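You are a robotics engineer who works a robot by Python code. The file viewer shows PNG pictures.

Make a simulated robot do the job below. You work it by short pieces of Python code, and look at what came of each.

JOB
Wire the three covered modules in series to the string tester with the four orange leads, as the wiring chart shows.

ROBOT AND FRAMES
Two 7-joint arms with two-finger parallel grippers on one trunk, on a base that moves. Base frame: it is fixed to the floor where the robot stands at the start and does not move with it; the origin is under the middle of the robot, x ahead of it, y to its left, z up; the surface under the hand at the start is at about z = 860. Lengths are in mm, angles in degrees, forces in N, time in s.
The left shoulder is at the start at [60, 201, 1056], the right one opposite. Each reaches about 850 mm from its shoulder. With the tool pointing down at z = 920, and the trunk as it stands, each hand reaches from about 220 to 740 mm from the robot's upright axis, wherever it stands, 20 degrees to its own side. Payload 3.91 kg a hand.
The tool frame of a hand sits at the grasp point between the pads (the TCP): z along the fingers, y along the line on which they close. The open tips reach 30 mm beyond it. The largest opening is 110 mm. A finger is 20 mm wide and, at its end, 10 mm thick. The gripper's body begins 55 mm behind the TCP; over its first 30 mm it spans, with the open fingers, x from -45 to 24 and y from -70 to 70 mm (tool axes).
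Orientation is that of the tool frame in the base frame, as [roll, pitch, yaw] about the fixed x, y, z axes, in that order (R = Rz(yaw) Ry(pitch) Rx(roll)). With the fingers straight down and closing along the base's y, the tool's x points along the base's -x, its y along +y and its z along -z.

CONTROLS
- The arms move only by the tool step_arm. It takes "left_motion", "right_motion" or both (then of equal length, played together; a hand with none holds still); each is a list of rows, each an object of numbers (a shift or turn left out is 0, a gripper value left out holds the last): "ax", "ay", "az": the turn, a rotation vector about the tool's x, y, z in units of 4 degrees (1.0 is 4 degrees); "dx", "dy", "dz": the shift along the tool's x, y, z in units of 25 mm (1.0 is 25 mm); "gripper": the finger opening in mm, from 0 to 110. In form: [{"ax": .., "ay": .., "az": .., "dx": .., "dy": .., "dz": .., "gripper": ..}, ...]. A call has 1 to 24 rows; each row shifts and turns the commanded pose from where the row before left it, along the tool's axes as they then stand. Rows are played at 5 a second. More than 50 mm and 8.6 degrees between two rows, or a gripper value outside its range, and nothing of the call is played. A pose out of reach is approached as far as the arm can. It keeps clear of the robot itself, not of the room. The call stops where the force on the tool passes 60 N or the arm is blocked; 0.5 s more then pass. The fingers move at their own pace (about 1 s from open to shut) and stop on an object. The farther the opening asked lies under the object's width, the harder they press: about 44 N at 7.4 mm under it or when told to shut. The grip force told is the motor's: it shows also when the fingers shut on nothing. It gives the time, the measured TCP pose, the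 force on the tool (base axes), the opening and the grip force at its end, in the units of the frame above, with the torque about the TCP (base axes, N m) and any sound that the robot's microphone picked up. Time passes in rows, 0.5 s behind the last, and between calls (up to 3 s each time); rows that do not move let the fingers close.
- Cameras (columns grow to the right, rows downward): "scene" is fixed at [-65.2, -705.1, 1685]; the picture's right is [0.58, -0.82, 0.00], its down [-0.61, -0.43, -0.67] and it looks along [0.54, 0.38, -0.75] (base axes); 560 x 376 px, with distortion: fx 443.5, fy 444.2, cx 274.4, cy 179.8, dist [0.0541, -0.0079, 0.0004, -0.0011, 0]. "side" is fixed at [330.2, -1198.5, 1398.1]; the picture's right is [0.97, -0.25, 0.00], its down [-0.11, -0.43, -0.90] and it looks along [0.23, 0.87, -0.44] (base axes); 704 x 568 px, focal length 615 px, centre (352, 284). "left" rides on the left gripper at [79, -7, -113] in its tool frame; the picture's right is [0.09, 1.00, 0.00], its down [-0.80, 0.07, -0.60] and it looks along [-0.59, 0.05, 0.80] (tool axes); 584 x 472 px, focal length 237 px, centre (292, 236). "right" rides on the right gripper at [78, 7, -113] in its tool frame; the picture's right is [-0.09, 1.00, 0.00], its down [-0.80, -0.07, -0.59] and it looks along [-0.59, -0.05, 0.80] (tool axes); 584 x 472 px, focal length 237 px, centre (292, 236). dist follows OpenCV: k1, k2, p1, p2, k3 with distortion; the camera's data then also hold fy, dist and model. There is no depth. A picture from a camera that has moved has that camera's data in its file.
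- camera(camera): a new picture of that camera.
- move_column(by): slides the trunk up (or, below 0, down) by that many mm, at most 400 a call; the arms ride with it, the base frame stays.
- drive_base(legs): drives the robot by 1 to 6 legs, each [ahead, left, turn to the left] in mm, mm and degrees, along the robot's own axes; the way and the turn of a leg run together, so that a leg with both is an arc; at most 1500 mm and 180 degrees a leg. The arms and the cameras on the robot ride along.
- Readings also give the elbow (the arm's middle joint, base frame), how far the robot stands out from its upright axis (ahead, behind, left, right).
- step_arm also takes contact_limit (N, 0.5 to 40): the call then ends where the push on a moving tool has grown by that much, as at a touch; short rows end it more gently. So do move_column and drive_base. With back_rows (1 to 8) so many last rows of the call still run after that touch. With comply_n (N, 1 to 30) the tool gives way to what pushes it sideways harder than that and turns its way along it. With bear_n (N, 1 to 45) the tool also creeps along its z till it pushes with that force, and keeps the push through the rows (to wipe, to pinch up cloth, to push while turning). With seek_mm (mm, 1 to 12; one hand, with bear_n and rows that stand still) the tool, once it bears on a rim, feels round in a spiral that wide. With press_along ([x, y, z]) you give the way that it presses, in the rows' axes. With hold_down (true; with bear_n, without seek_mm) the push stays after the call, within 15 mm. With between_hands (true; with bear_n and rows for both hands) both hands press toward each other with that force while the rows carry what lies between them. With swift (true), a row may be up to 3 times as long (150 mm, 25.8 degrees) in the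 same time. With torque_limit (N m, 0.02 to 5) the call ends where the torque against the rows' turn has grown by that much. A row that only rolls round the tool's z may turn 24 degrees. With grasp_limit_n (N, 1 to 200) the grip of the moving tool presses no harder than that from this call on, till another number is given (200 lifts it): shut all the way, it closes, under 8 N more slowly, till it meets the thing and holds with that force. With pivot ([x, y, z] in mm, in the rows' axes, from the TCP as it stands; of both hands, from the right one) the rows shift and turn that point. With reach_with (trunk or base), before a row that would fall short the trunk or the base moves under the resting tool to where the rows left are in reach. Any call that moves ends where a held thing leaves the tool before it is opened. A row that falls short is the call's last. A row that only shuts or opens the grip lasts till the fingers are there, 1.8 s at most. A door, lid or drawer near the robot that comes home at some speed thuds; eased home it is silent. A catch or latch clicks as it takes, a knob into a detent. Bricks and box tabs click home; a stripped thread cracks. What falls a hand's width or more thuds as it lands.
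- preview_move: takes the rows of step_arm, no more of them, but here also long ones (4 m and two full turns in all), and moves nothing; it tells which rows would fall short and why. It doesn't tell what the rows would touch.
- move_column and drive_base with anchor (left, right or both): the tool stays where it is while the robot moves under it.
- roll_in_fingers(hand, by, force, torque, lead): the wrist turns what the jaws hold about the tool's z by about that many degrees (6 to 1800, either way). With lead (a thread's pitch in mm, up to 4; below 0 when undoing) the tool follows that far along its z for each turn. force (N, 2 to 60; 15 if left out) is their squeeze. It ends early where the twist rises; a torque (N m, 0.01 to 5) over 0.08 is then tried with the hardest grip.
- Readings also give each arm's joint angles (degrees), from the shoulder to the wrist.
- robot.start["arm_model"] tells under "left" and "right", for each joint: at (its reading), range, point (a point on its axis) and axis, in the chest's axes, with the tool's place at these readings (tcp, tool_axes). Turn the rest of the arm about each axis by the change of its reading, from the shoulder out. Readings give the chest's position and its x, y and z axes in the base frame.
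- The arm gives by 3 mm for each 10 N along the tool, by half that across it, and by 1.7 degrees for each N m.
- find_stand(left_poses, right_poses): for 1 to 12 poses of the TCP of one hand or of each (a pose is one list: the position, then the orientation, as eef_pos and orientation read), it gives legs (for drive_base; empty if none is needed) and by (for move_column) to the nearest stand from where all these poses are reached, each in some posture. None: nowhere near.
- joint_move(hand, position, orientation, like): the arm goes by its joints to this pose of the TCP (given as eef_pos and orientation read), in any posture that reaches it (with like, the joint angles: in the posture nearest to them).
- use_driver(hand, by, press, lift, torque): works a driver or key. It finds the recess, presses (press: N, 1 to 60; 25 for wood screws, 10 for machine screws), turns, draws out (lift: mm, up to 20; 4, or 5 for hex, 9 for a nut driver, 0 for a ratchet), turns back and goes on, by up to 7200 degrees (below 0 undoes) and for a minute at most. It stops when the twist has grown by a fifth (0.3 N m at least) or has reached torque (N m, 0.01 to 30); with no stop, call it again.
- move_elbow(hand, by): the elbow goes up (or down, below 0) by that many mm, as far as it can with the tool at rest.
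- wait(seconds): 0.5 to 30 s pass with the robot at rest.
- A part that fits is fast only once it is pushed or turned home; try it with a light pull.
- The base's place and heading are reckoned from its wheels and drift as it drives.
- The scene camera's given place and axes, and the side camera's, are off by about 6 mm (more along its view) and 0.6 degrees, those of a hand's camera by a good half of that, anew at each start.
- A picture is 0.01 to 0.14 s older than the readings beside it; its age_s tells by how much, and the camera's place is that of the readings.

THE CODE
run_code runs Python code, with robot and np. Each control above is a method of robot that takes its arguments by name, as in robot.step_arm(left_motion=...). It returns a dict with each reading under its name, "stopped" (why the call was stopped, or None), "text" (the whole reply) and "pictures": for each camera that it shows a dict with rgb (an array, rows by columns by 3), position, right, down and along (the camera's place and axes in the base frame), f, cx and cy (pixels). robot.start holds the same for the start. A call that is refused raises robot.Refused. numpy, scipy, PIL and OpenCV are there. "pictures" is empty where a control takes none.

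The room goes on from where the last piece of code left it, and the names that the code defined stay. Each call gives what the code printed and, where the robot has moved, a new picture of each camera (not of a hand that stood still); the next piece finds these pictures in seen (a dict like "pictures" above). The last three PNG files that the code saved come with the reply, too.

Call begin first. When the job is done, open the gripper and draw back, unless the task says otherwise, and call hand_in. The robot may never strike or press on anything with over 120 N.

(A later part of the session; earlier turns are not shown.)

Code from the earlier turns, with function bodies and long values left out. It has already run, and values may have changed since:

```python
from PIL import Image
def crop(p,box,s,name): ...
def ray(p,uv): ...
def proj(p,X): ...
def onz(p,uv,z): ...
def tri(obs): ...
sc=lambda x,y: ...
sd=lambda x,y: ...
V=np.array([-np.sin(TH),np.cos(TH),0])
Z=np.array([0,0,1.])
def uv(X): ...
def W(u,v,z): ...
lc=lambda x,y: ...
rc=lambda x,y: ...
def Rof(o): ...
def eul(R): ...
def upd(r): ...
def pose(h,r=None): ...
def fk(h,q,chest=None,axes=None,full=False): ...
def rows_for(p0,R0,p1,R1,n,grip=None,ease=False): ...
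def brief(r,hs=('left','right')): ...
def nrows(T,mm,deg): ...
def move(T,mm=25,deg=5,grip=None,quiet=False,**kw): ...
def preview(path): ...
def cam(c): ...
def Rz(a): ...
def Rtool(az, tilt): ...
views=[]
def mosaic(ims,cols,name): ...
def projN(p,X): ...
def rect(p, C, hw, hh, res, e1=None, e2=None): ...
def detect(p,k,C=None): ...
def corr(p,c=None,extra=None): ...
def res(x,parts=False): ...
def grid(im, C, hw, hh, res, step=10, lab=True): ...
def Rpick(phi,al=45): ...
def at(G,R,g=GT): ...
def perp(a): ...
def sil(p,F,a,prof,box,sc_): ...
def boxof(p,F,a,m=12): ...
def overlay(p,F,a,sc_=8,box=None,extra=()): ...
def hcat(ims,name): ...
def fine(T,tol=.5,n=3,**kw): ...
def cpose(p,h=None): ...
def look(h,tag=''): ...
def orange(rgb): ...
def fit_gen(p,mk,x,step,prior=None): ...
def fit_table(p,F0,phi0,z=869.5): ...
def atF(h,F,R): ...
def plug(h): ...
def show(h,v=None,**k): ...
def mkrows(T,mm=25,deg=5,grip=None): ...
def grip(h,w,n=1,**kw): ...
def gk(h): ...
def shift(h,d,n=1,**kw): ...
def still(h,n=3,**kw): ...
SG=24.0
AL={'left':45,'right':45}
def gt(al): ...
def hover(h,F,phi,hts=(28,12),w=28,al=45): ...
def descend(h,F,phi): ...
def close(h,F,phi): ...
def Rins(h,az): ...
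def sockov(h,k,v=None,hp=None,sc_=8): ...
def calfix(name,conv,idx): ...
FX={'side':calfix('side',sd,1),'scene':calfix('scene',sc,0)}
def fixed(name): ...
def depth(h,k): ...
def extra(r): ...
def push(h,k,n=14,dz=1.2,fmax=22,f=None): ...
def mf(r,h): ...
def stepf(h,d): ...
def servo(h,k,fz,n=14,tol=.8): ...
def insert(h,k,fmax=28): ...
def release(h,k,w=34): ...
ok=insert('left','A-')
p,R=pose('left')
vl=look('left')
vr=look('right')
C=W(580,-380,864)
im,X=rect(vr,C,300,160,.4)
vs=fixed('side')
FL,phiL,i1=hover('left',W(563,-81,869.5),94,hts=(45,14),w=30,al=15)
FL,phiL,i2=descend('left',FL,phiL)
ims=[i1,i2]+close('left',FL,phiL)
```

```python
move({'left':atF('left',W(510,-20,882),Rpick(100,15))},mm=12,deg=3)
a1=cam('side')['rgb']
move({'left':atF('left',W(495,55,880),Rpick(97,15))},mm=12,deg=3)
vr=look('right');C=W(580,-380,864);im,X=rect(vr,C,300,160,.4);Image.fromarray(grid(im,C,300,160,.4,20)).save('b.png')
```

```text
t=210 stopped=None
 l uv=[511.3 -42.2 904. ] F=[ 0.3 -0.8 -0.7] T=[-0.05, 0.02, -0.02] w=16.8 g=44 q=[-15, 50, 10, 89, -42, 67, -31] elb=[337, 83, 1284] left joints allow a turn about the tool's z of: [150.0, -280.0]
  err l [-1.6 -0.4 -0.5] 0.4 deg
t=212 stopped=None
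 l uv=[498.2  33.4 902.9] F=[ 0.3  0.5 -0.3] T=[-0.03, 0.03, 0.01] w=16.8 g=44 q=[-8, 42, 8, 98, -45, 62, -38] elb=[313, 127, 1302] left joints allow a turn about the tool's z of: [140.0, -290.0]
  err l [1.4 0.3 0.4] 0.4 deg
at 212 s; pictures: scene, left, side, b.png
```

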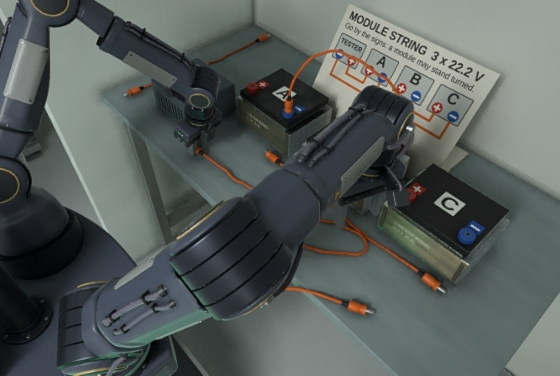

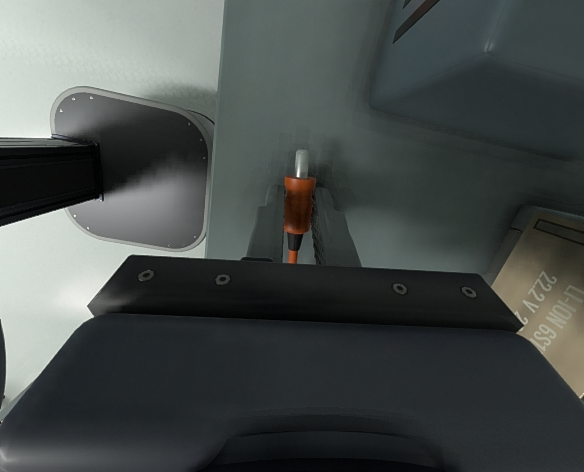

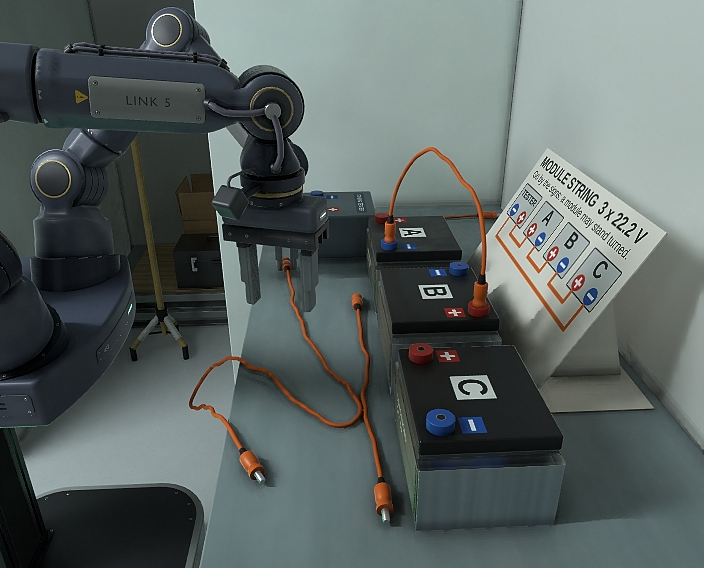

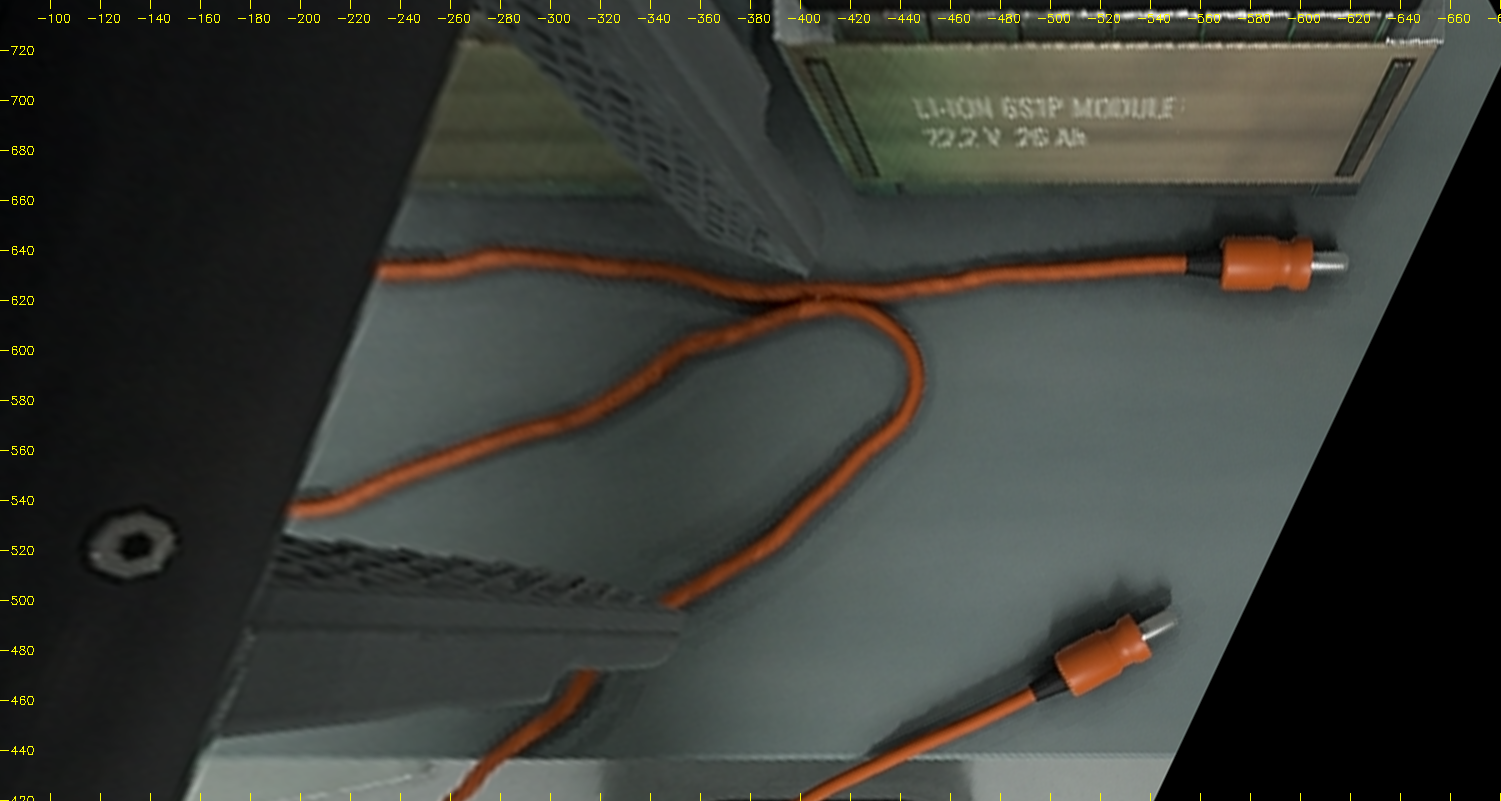

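```python
F,a,xx=fit_table(vr,W(485,-536,869.5),-65);print(xx)
T={'right':at(F-SG*a+70*Z,Rpick(xx[2],15),gt(15))}
r=preview([T])
if 'short' not in r['text']:
    move(T,mm=20,deg=5,grip={'right':40})
    v=look('right');F,a,xx=fit_table(v,F,xx[2]);print(xx)
    FR,phiR,i1=hover('right',F,xx[2],hts=(30,14),w=32,al=15)
    FR,phiR,i2=descend('right',FR,phiR)
    hcat([i1,i2],'c.png')
```

```text
[ 486.2 -535.5  -61.4]
every row is in reach
t=216 stopped=None
 r uv=[ 476.8 -516.9  962. ] F=[-0.3 -0.3 -0.4] T=[0.02, 0.02, 0.0] w=40.3 g=0 q=[45, 23, 39, 104, -58, 57, -97] elb=[184, -525, 1318] right joints allow a turn about the tool's z of: [280.0, -80.0]
  err r [ 1.3 -0.8 -0.2] 0.2 deg
[ 486.9 -536.   -61.5]
 hover 30 [ 486.4 -536.3  -61.2]
 hover 14 [ 487.1 -535.9  -61.1]
t=218 stopped=None
 r uv=[ 476.6 -516.5  906.4] F=[-0.   0.2  0.4] T=[0.0, 0.0, 0.02] w=32.5 g=0 q=[45, 30, 36, 107, -66, 52, -90] elb=[210, -544, 1292] right joints allow a turn about the tool's z of: [360.0, -80.0]
 stop None F [-0.1  0.6  0.1]
[ 487.  -535.5  -61.4] G tool [-9.  -0.6 21.3] want [-7.7  0.  21.4] a [0.966, 0.009, 0.257] corner [ 475.7 -515.8  860.8]
at 220 s; pictures: scene, right, side, c.png
```

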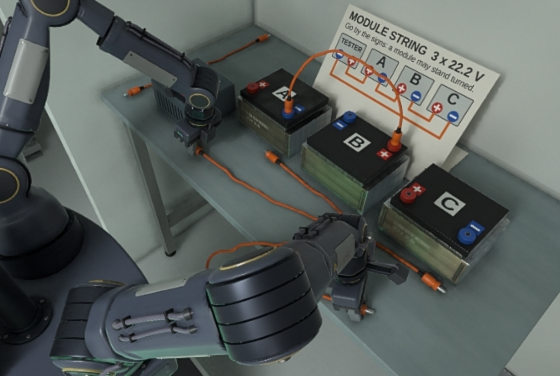

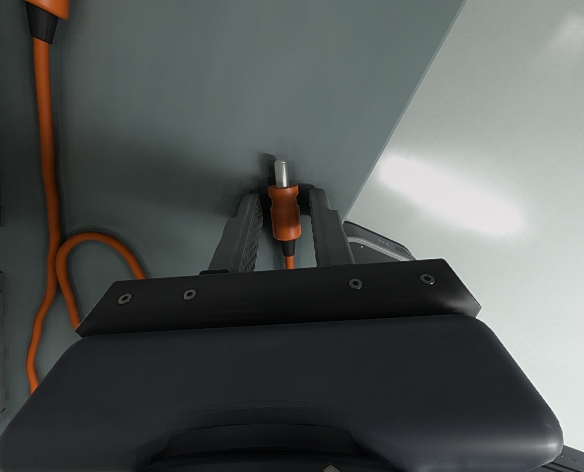

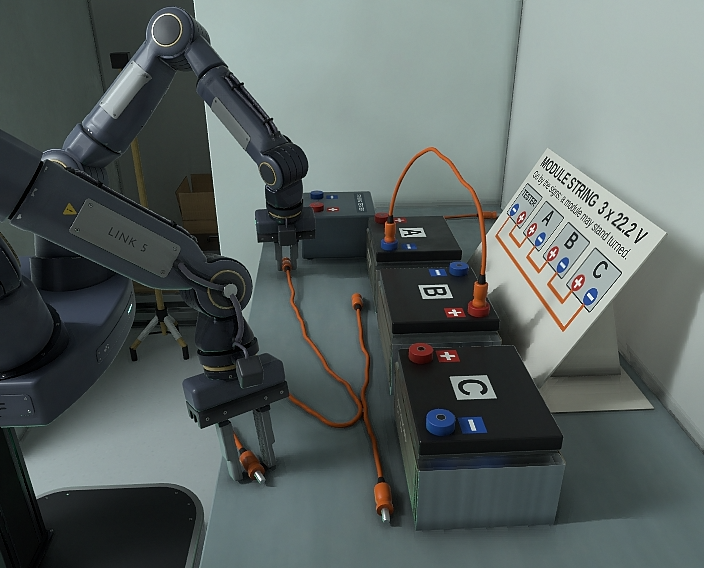

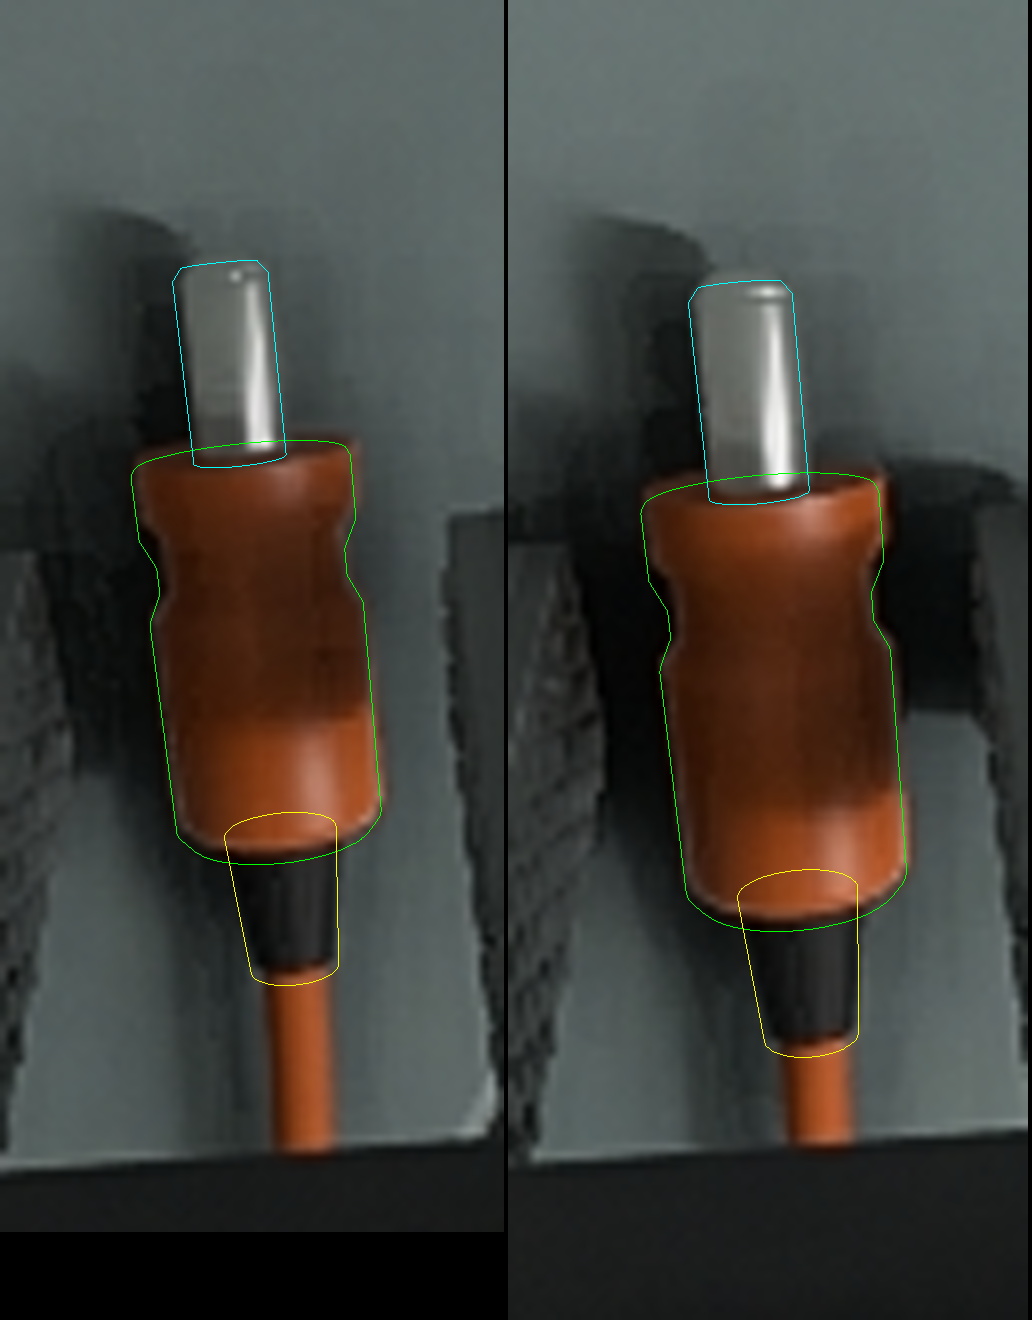

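```python
ims=close('right',FR,phiR)
C=W(700,-700,860)
ims=[]
for n in(5,3):
    im,X=rect(corr(views[n]),C,400,350,1.0);ims.append(grid(im,C,400,350,1.0,50))
hcat(ims,'a.png')
```

```text
grip 17.3 44.0 [ 0.4 -0.2  1.1]
 F tool [14.  -0.4 27.8] [15.6 -0.2 27. ] [0.967, 0.0, 0.255]
 lift 17.3 43.8
 lift 17.3 44.1
at 224 s; pictures: scene, right, side, a.png
```

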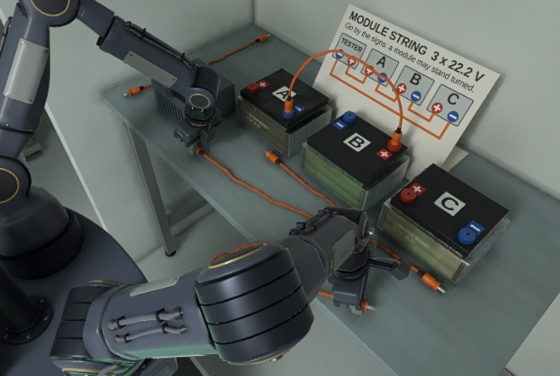

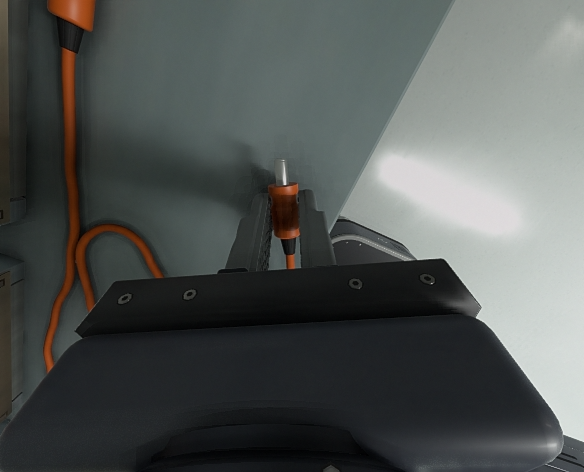

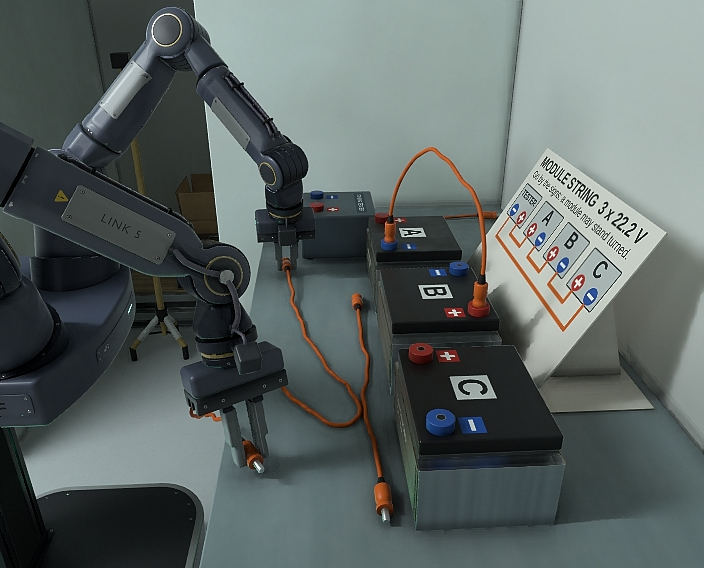

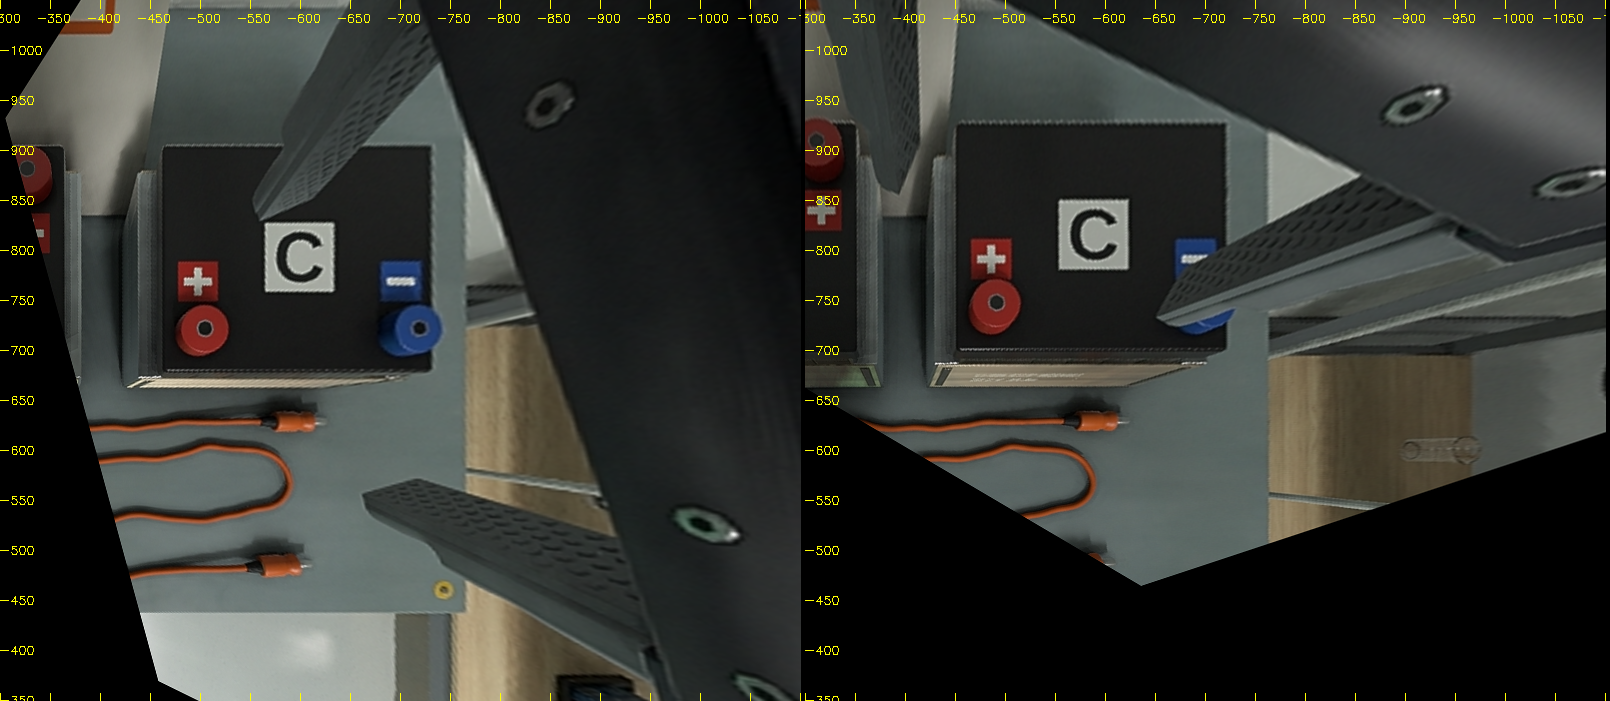

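```python
def topview(name='a.png',C=W(570,-250,864),hw=480,hh=220,res=.65,cams=('side','scene')):
    ims=[]
    for c in cams:
        v=fixed(c) if c in FX else look(c)
        im,X=rect(v,C,hw,hh,res);ims.append(grid(im,C,hw,hh,res,40))
    mosaic(ims,1,name)
move({'right':atF('right',W(520,-560,905),Rpick(-80,15))},mm=10,deg=3)
move({'left':atF('left',W(520,-10,882),Rpick(93,15)),'right':atF('right',W(525,-560,900),Rpick(-90,15))},mm=10,deg=3)
topview()
```

```text
t=226 stopped=None
 r uv=[ 517.4 -537.8  927.1] F=[-0.6  0.3 -0.5] T=[0.0, 0.01, 0.05] w=17.3 g=44 q=[39, 34, 32, 93, -61, 63, -80] elb=[237, -543, 1276] right joints allow a turn about the tool's z of: [340.0, -90.0]
  err r [ 1.4  1.1 -0.5] 0.3 deg
t=228 stopped=None
 l uv=[520.1 -32.  905.4] F=[-0.7  0.2 -0.4] T=[0.02, -0.02, -0.02] w=16.8 g=44 q=[-14, 49, 10, 90, -45, 66, -38] elb=[336, 90, 1286]
 r uv=[ 523.9 -539.1  922. ] F=[ 0.1 -0.9 -0.3] T=[0.02, 0.02, 0.01] w=17.3 g=44 q=[36, 36, 30, 89, -60, 65, -72] elb=[254, -537, 1269] left joints allow a turn about the tool's z of: [140.0, -280.0] right joints allow a turn about the tool's z of: [320.0, -100.0]
  err l [-0.1 -0.   0.9] 0.4 deg
  err r [-0.9 -0.5 -0.6] 0.3 deg
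at 228 s; pictures: scene, right, left, side, a.png
```

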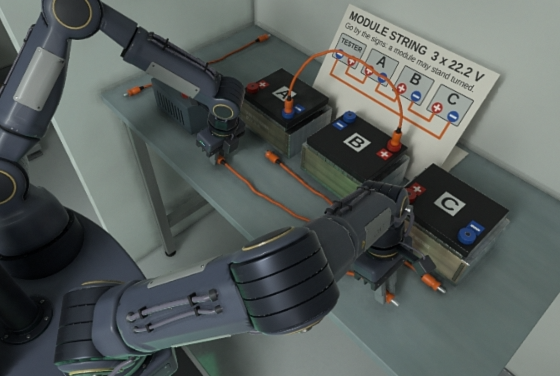

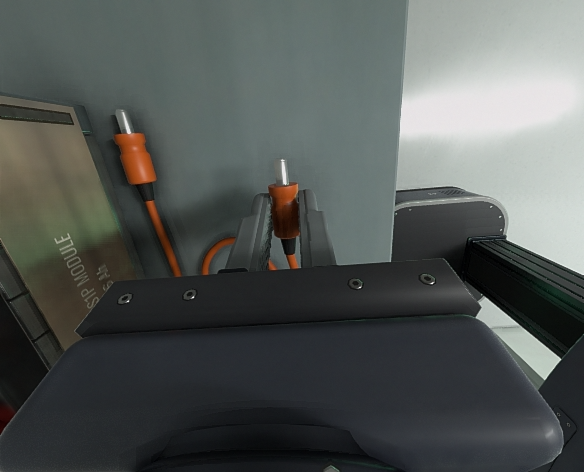

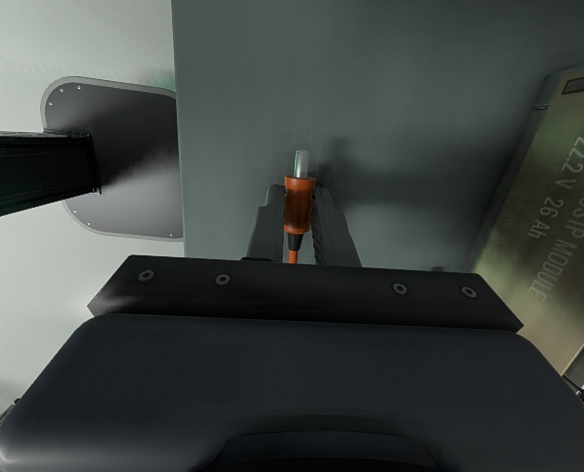

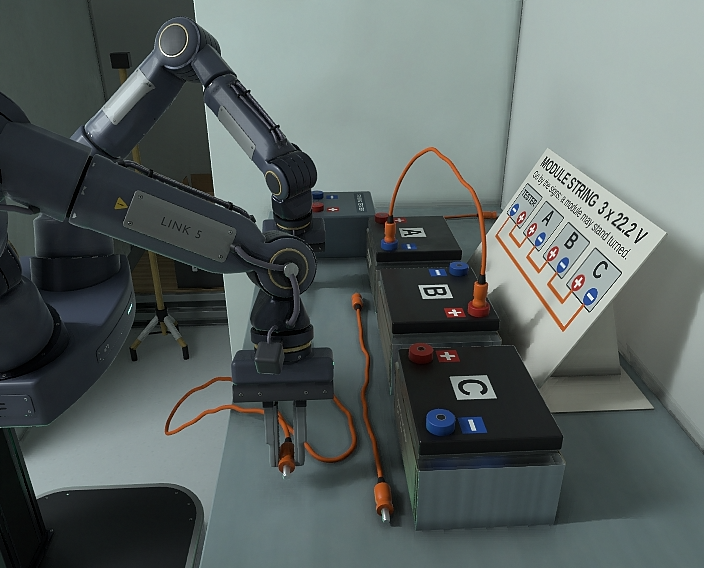

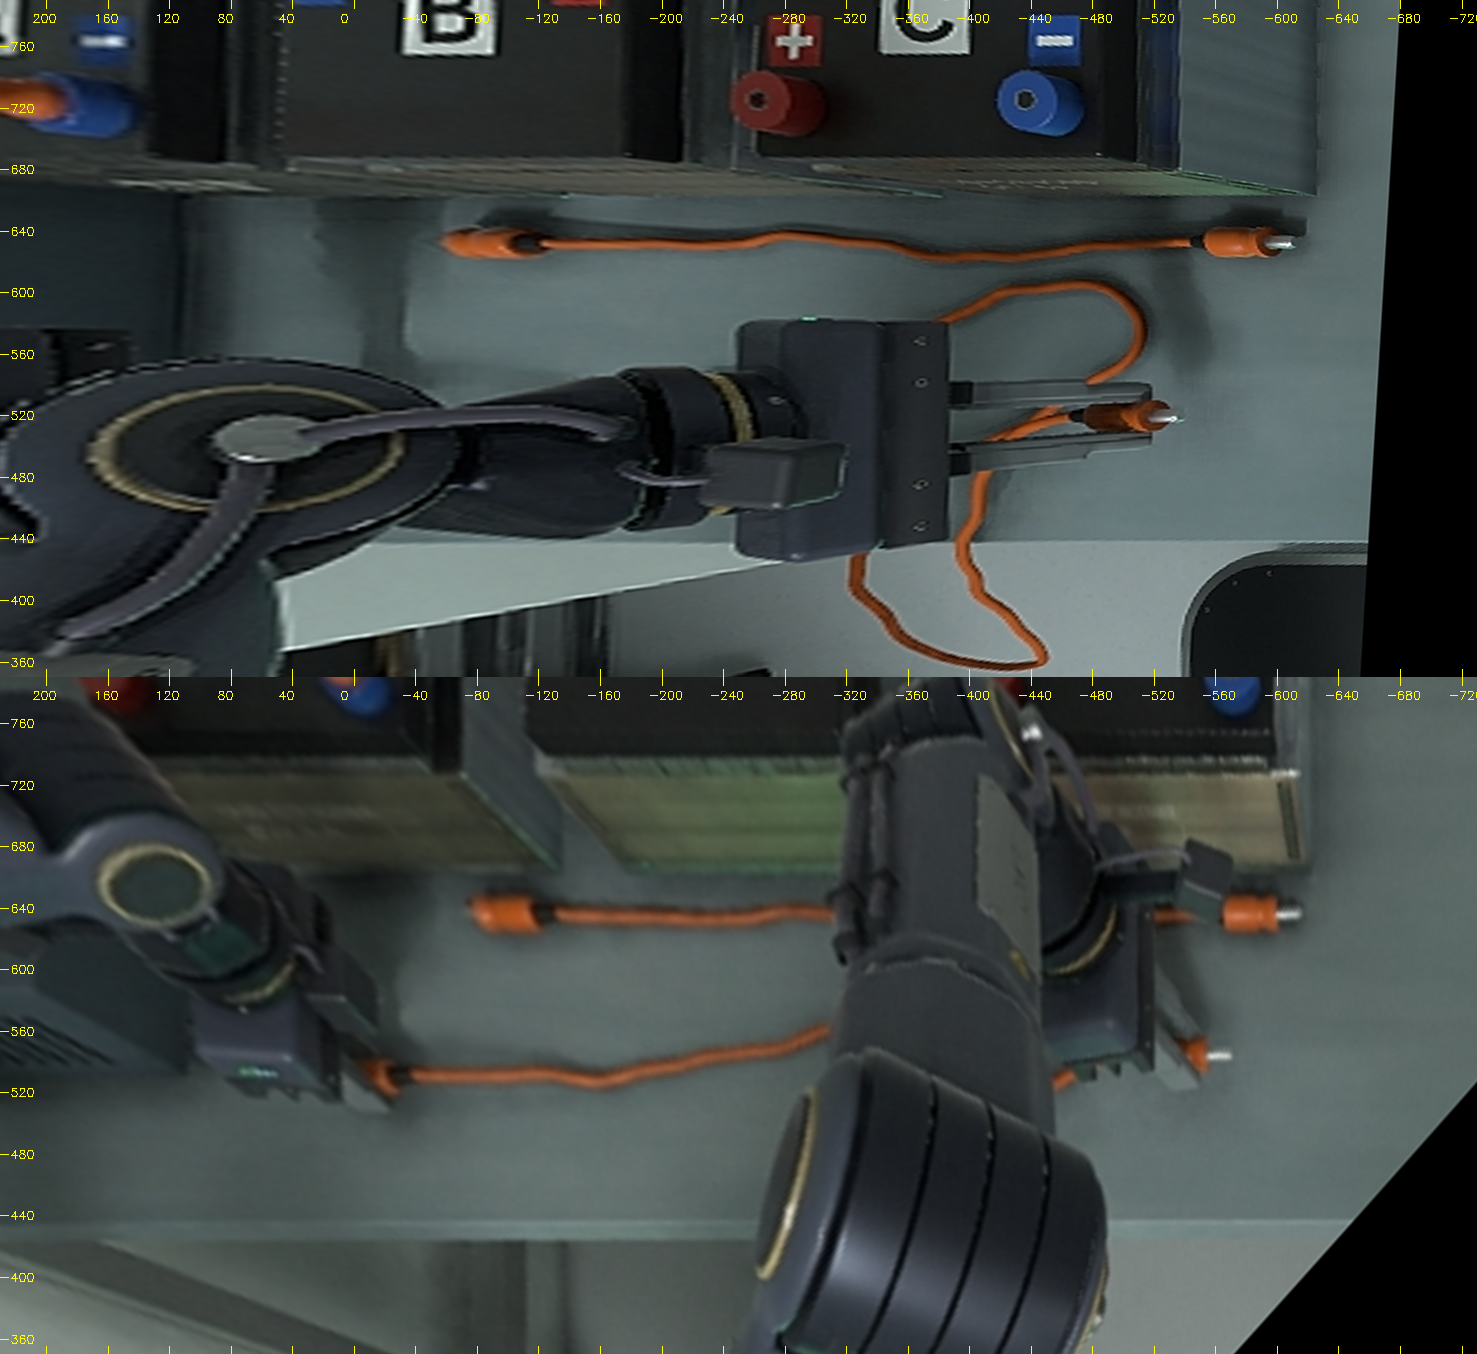

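```python
T={'left':atF('left',W(495,60,882),Rpick(93,15)),'right':atF('right',W(545,-720,900),Rpick(-90,15))}
r=preview([T])
if 'short' not in r['text']:
    move(T,mm=10,deg=3,contact_limit=8)
    topview(C=W(570,-320,864),hw=480)
```

```text
every row is in reach
t=235 stopped=None
 l uv=[494.   38.2 903.9] F=[ 0.   0.3 -0.5] T=[0.03, 0.03, 0.0] w=16.8 g=43 q=[-7, 41, 8, 100, -47, 60, -41] elb=[307, 132, 1307]
 r uv=[ 544.4 -701.   922.8] F=[ 0.1  0.1 -0.6] T=[0.01, -0.02, 0.02] w=17.3 g=44 q=[46, 45, 30, 63, -57, 69, -98] elb=[255, -573, 1223] left joints allow a turn about the tool's z of: [140.0, -300.0] right joints allow a turn about the tool's z of: [320.0, -70.0]
  err l [-1.2  0.1 -0.6] 0.3 deg
  err r [-0.4 -2.4  0.2] 0.3 deg
at 235 s; pictures: scene, right, left, side, a.png
```

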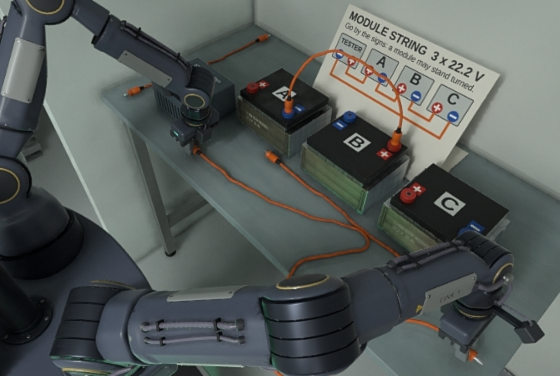

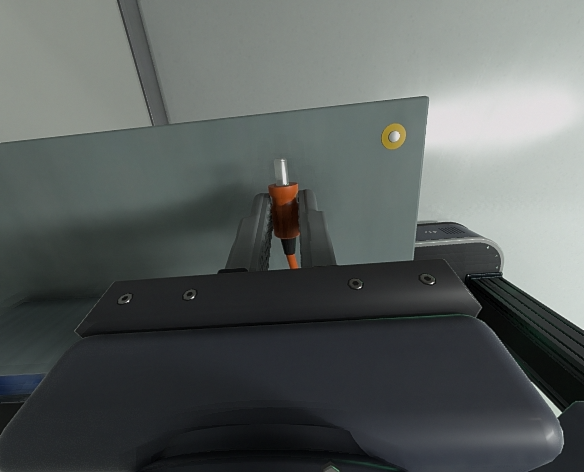

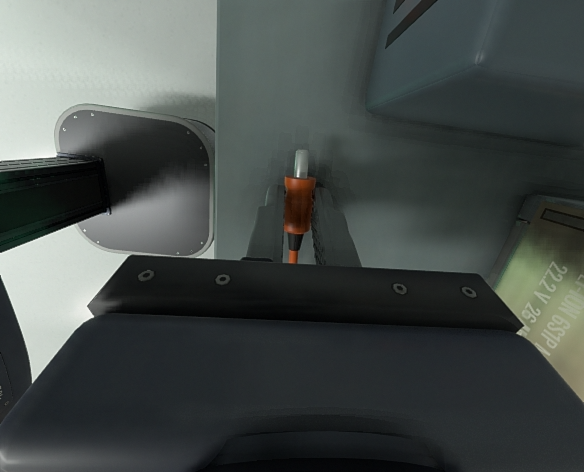

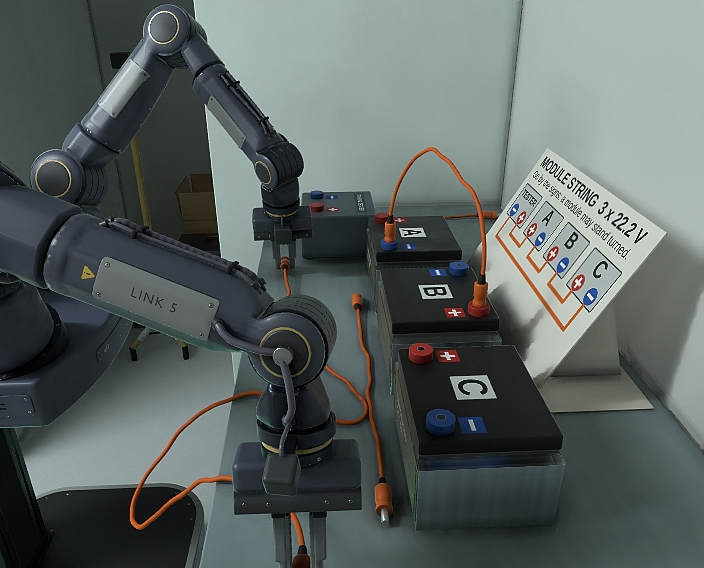

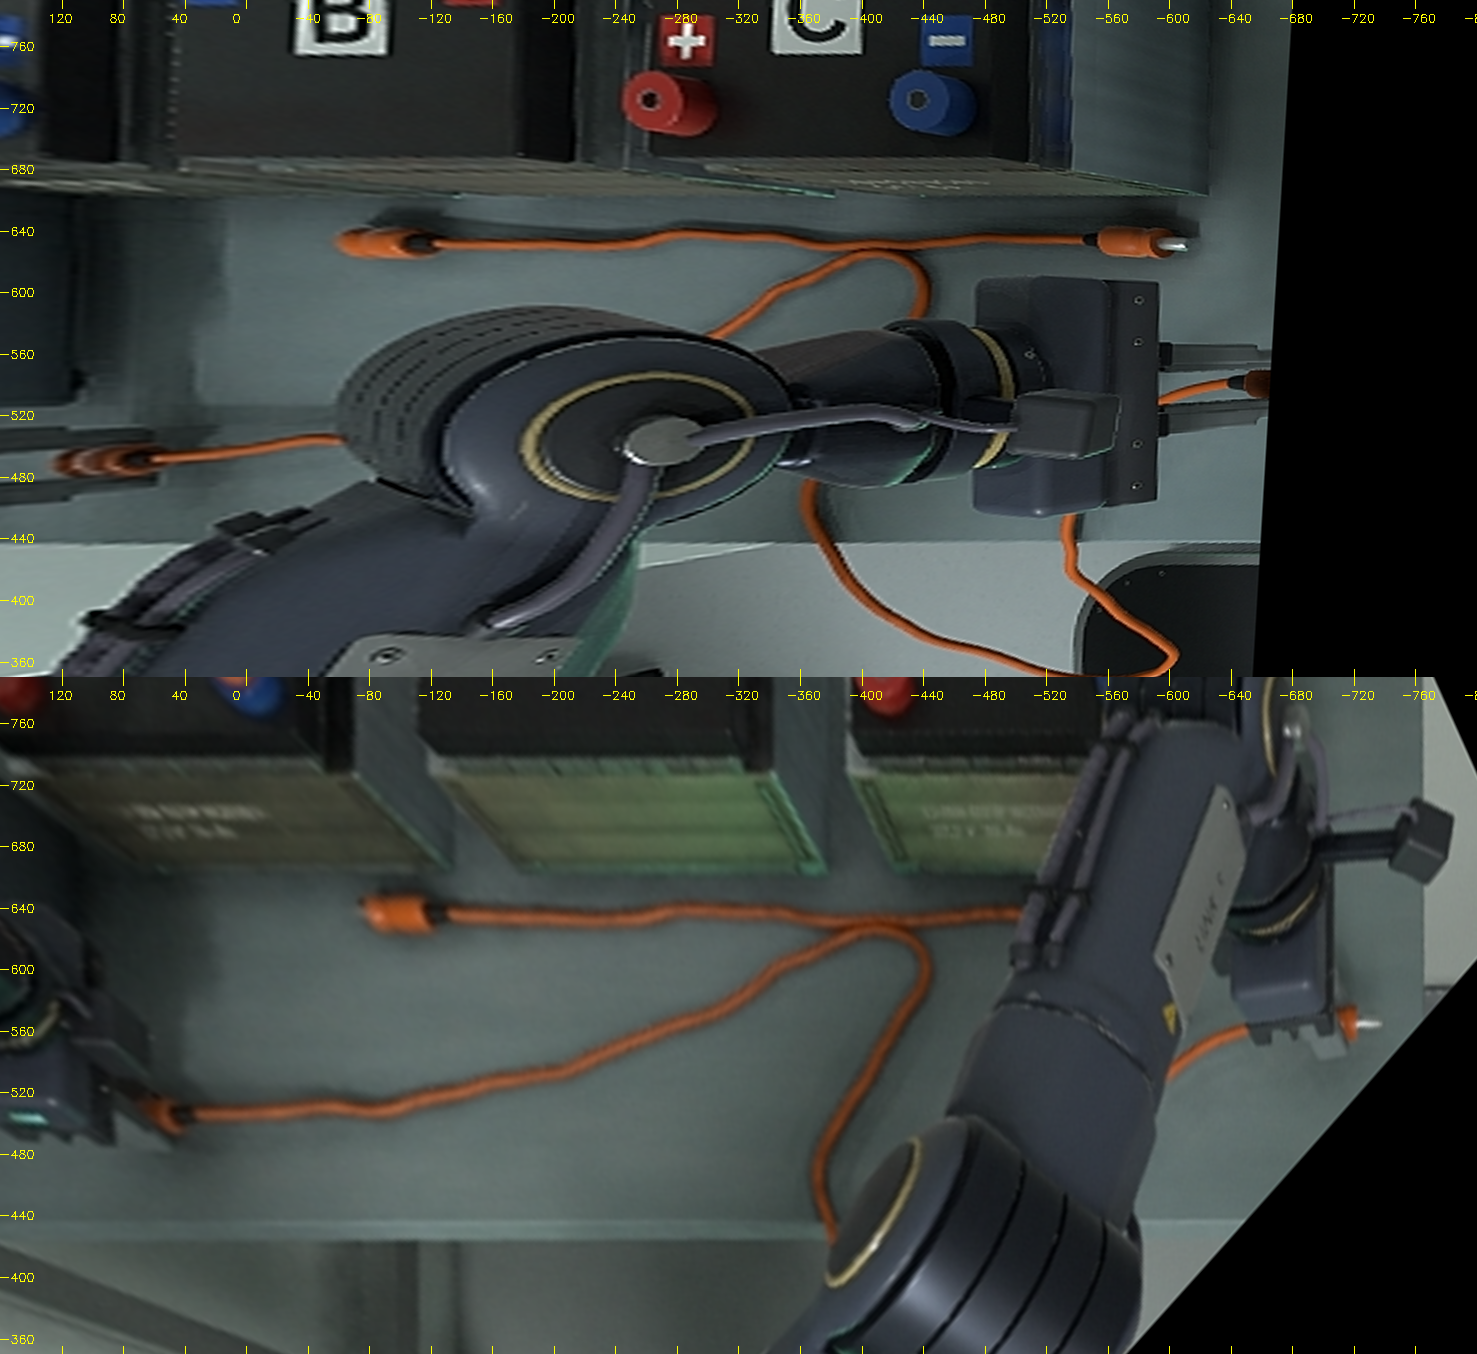

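```python
def setdown(h,F,phi,w=24):
    al=AL[h]
    move({h:atF(h,np.array(F)+6*Z,Rpick(phi,al))},mm=8,deg=3,quiet=True,contact_limit=8)
    look(h);p,R=pose(h);c=(p+R@[-10,0,30])[2]
    r=shift(h,-(c-861)*Z,n=4,contact_limit=4)
    grip(h,w,2);robot.wait(seconds=2);v=look(h)
    F2,a,xx=fit_table(v,plug(h)[0],phi);print(h,'set',uv(plug(h)[0]),'lies',xx)
    return F2,xx[2],overlay(v,F2,a)
move({'right':atF('right',W(590,-705,895),Rpick(-65,15))},mm=8,deg=3)
LLR=setdown('right',W(590,-705,869.5),-65)
upd(robot.wait(seconds=4));v=look('right');print(fit_table(v,LLR[0],LLR[1])[2])
hcat([LLR[2],overlay(v,*fit_table(v,LLR[0],LLR[1])[:2])],'b.png')
```

```text
t=237 stopped=None
 r uv=[ 581.7 -685.   916.6] F=[-0.4 -0.2 -0.3] T=[-0.01, 0.05, 0.0] w=17.3 g=44 q=[47, 48, 36, 62, -60, 64, -121] elb=[261, -580, 1207] right joints allow a turn about the tool's z of: [340.0, -50.0]
  err r [ 0.9  0.7 -1. ] 0.6 deg
right set [ 588.3 -704.2  870.8] lies [ 590.5 -701.9  -51.4]
[ 590.4 -701.9  -51.3]
at 251 s; pictures: scene, right, side, b.png
```

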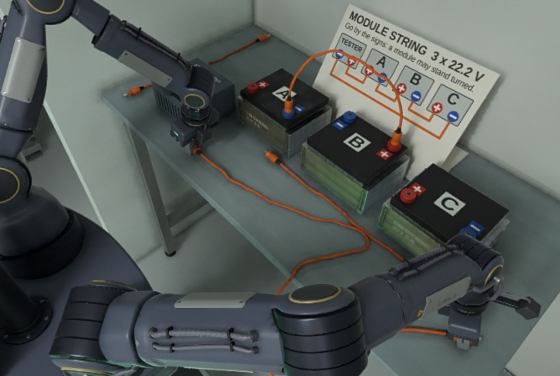

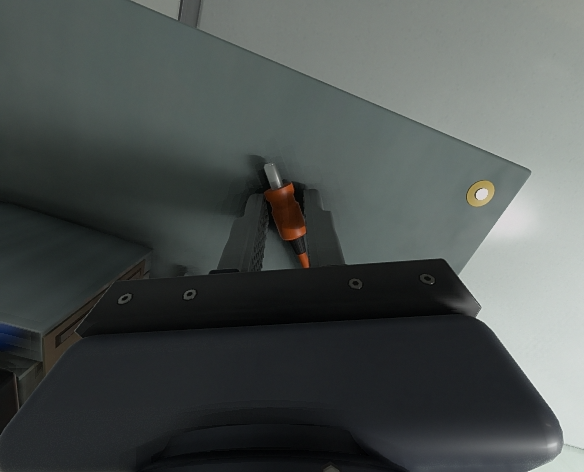

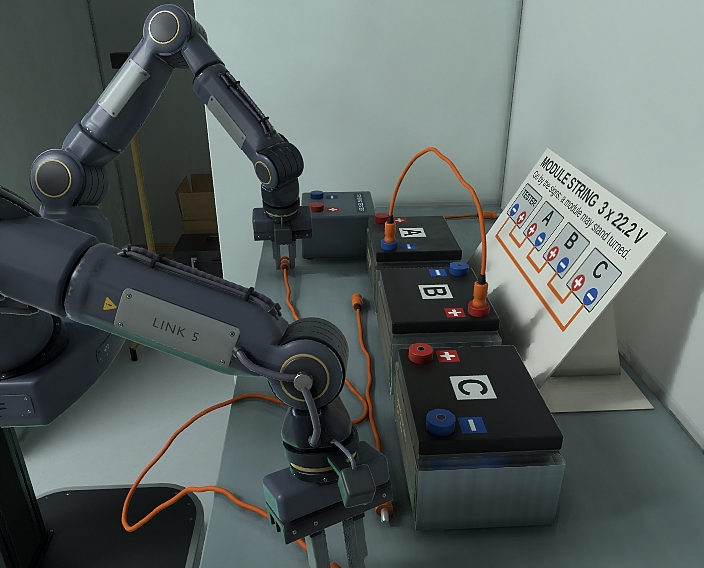

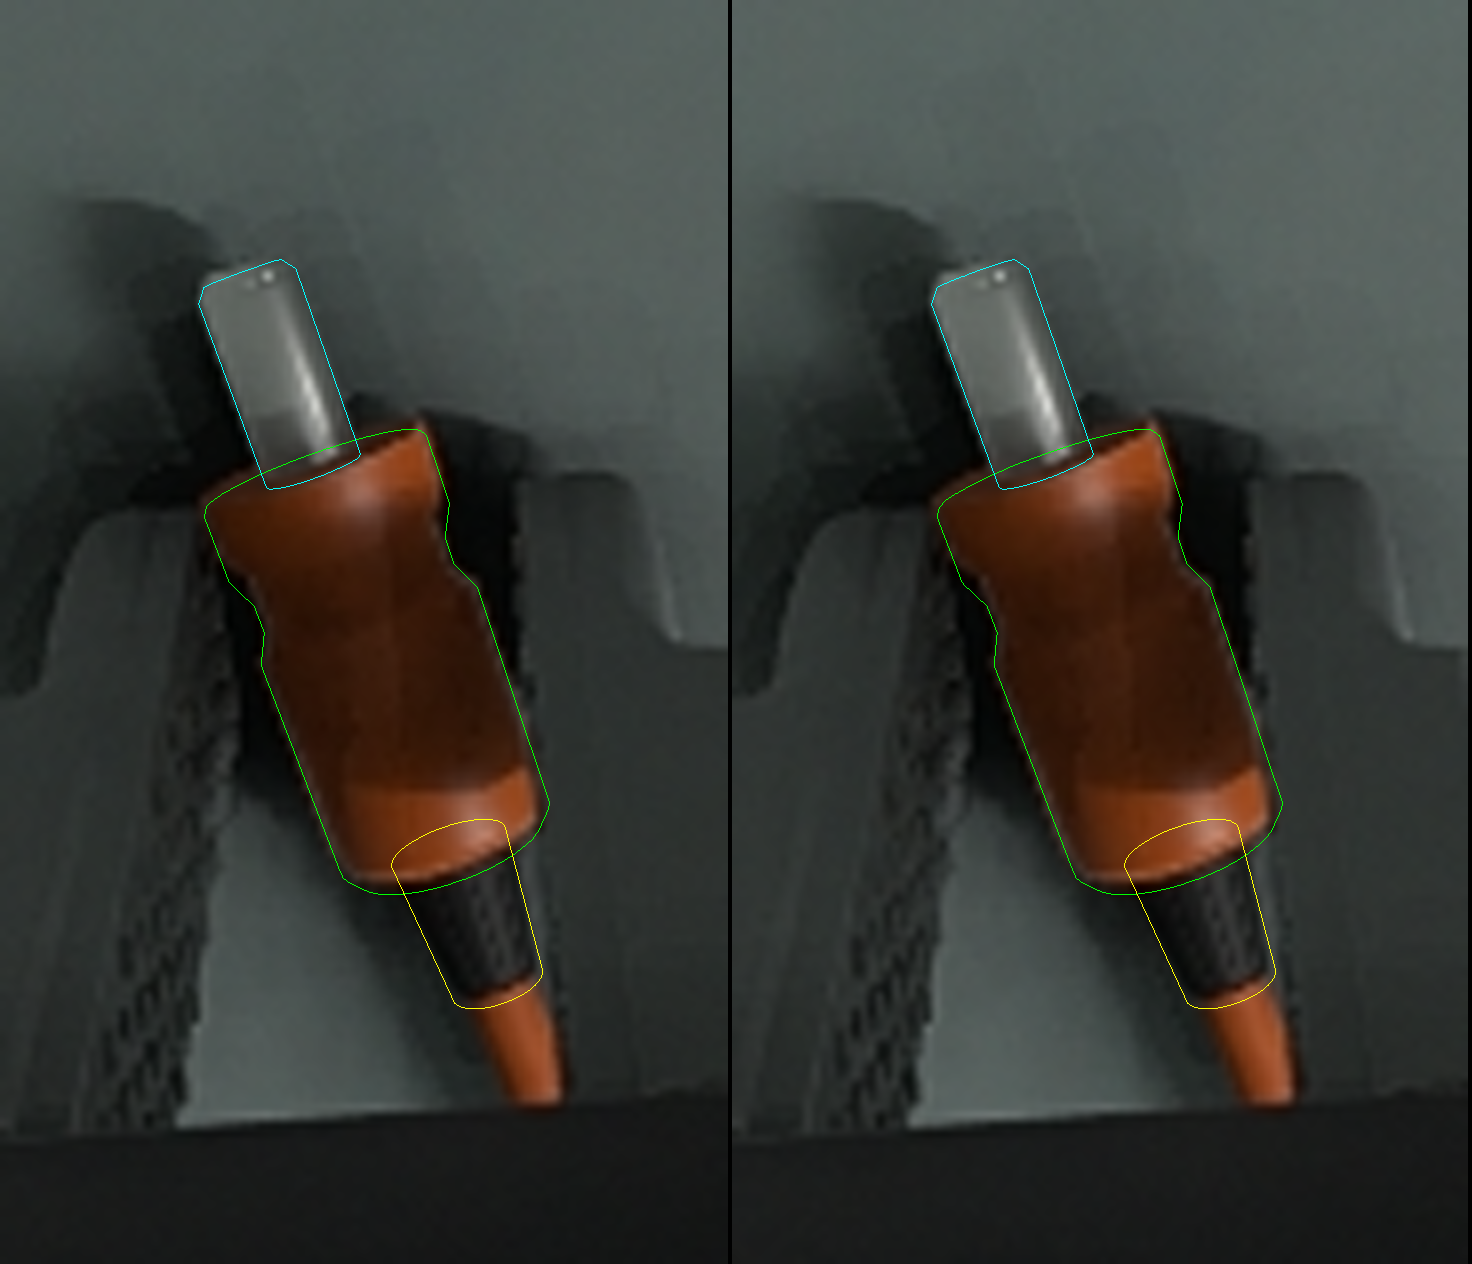

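```python
F,phi=LLR[0],LLR[1];ims=[]
for w in(32,44,60):
    grip('right',w,2);upd(robot.wait(seconds=2));v=look('right');F,a,xx=fit_table(v,F,phi);phi=xx[2];print(w,xx);ims.append(overlay(v,F,a,5))
upd(robot.wait(seconds=8));v=look('right');F,a,xx=fit_table(v,F,phi);phi=xx[2];print(xx)
LLR=(F,phi);hcat(ims,'b.png')
```

```text
32 [ 587.6 -697.   -43. ]
44 [ 587.4 -696.7  -41.7]
60 [ 586.8 -696.6  -41.9]
[ 586.8 -696.5  -41.8]
at 268 s; pictures: scene, right, side, b.png
```

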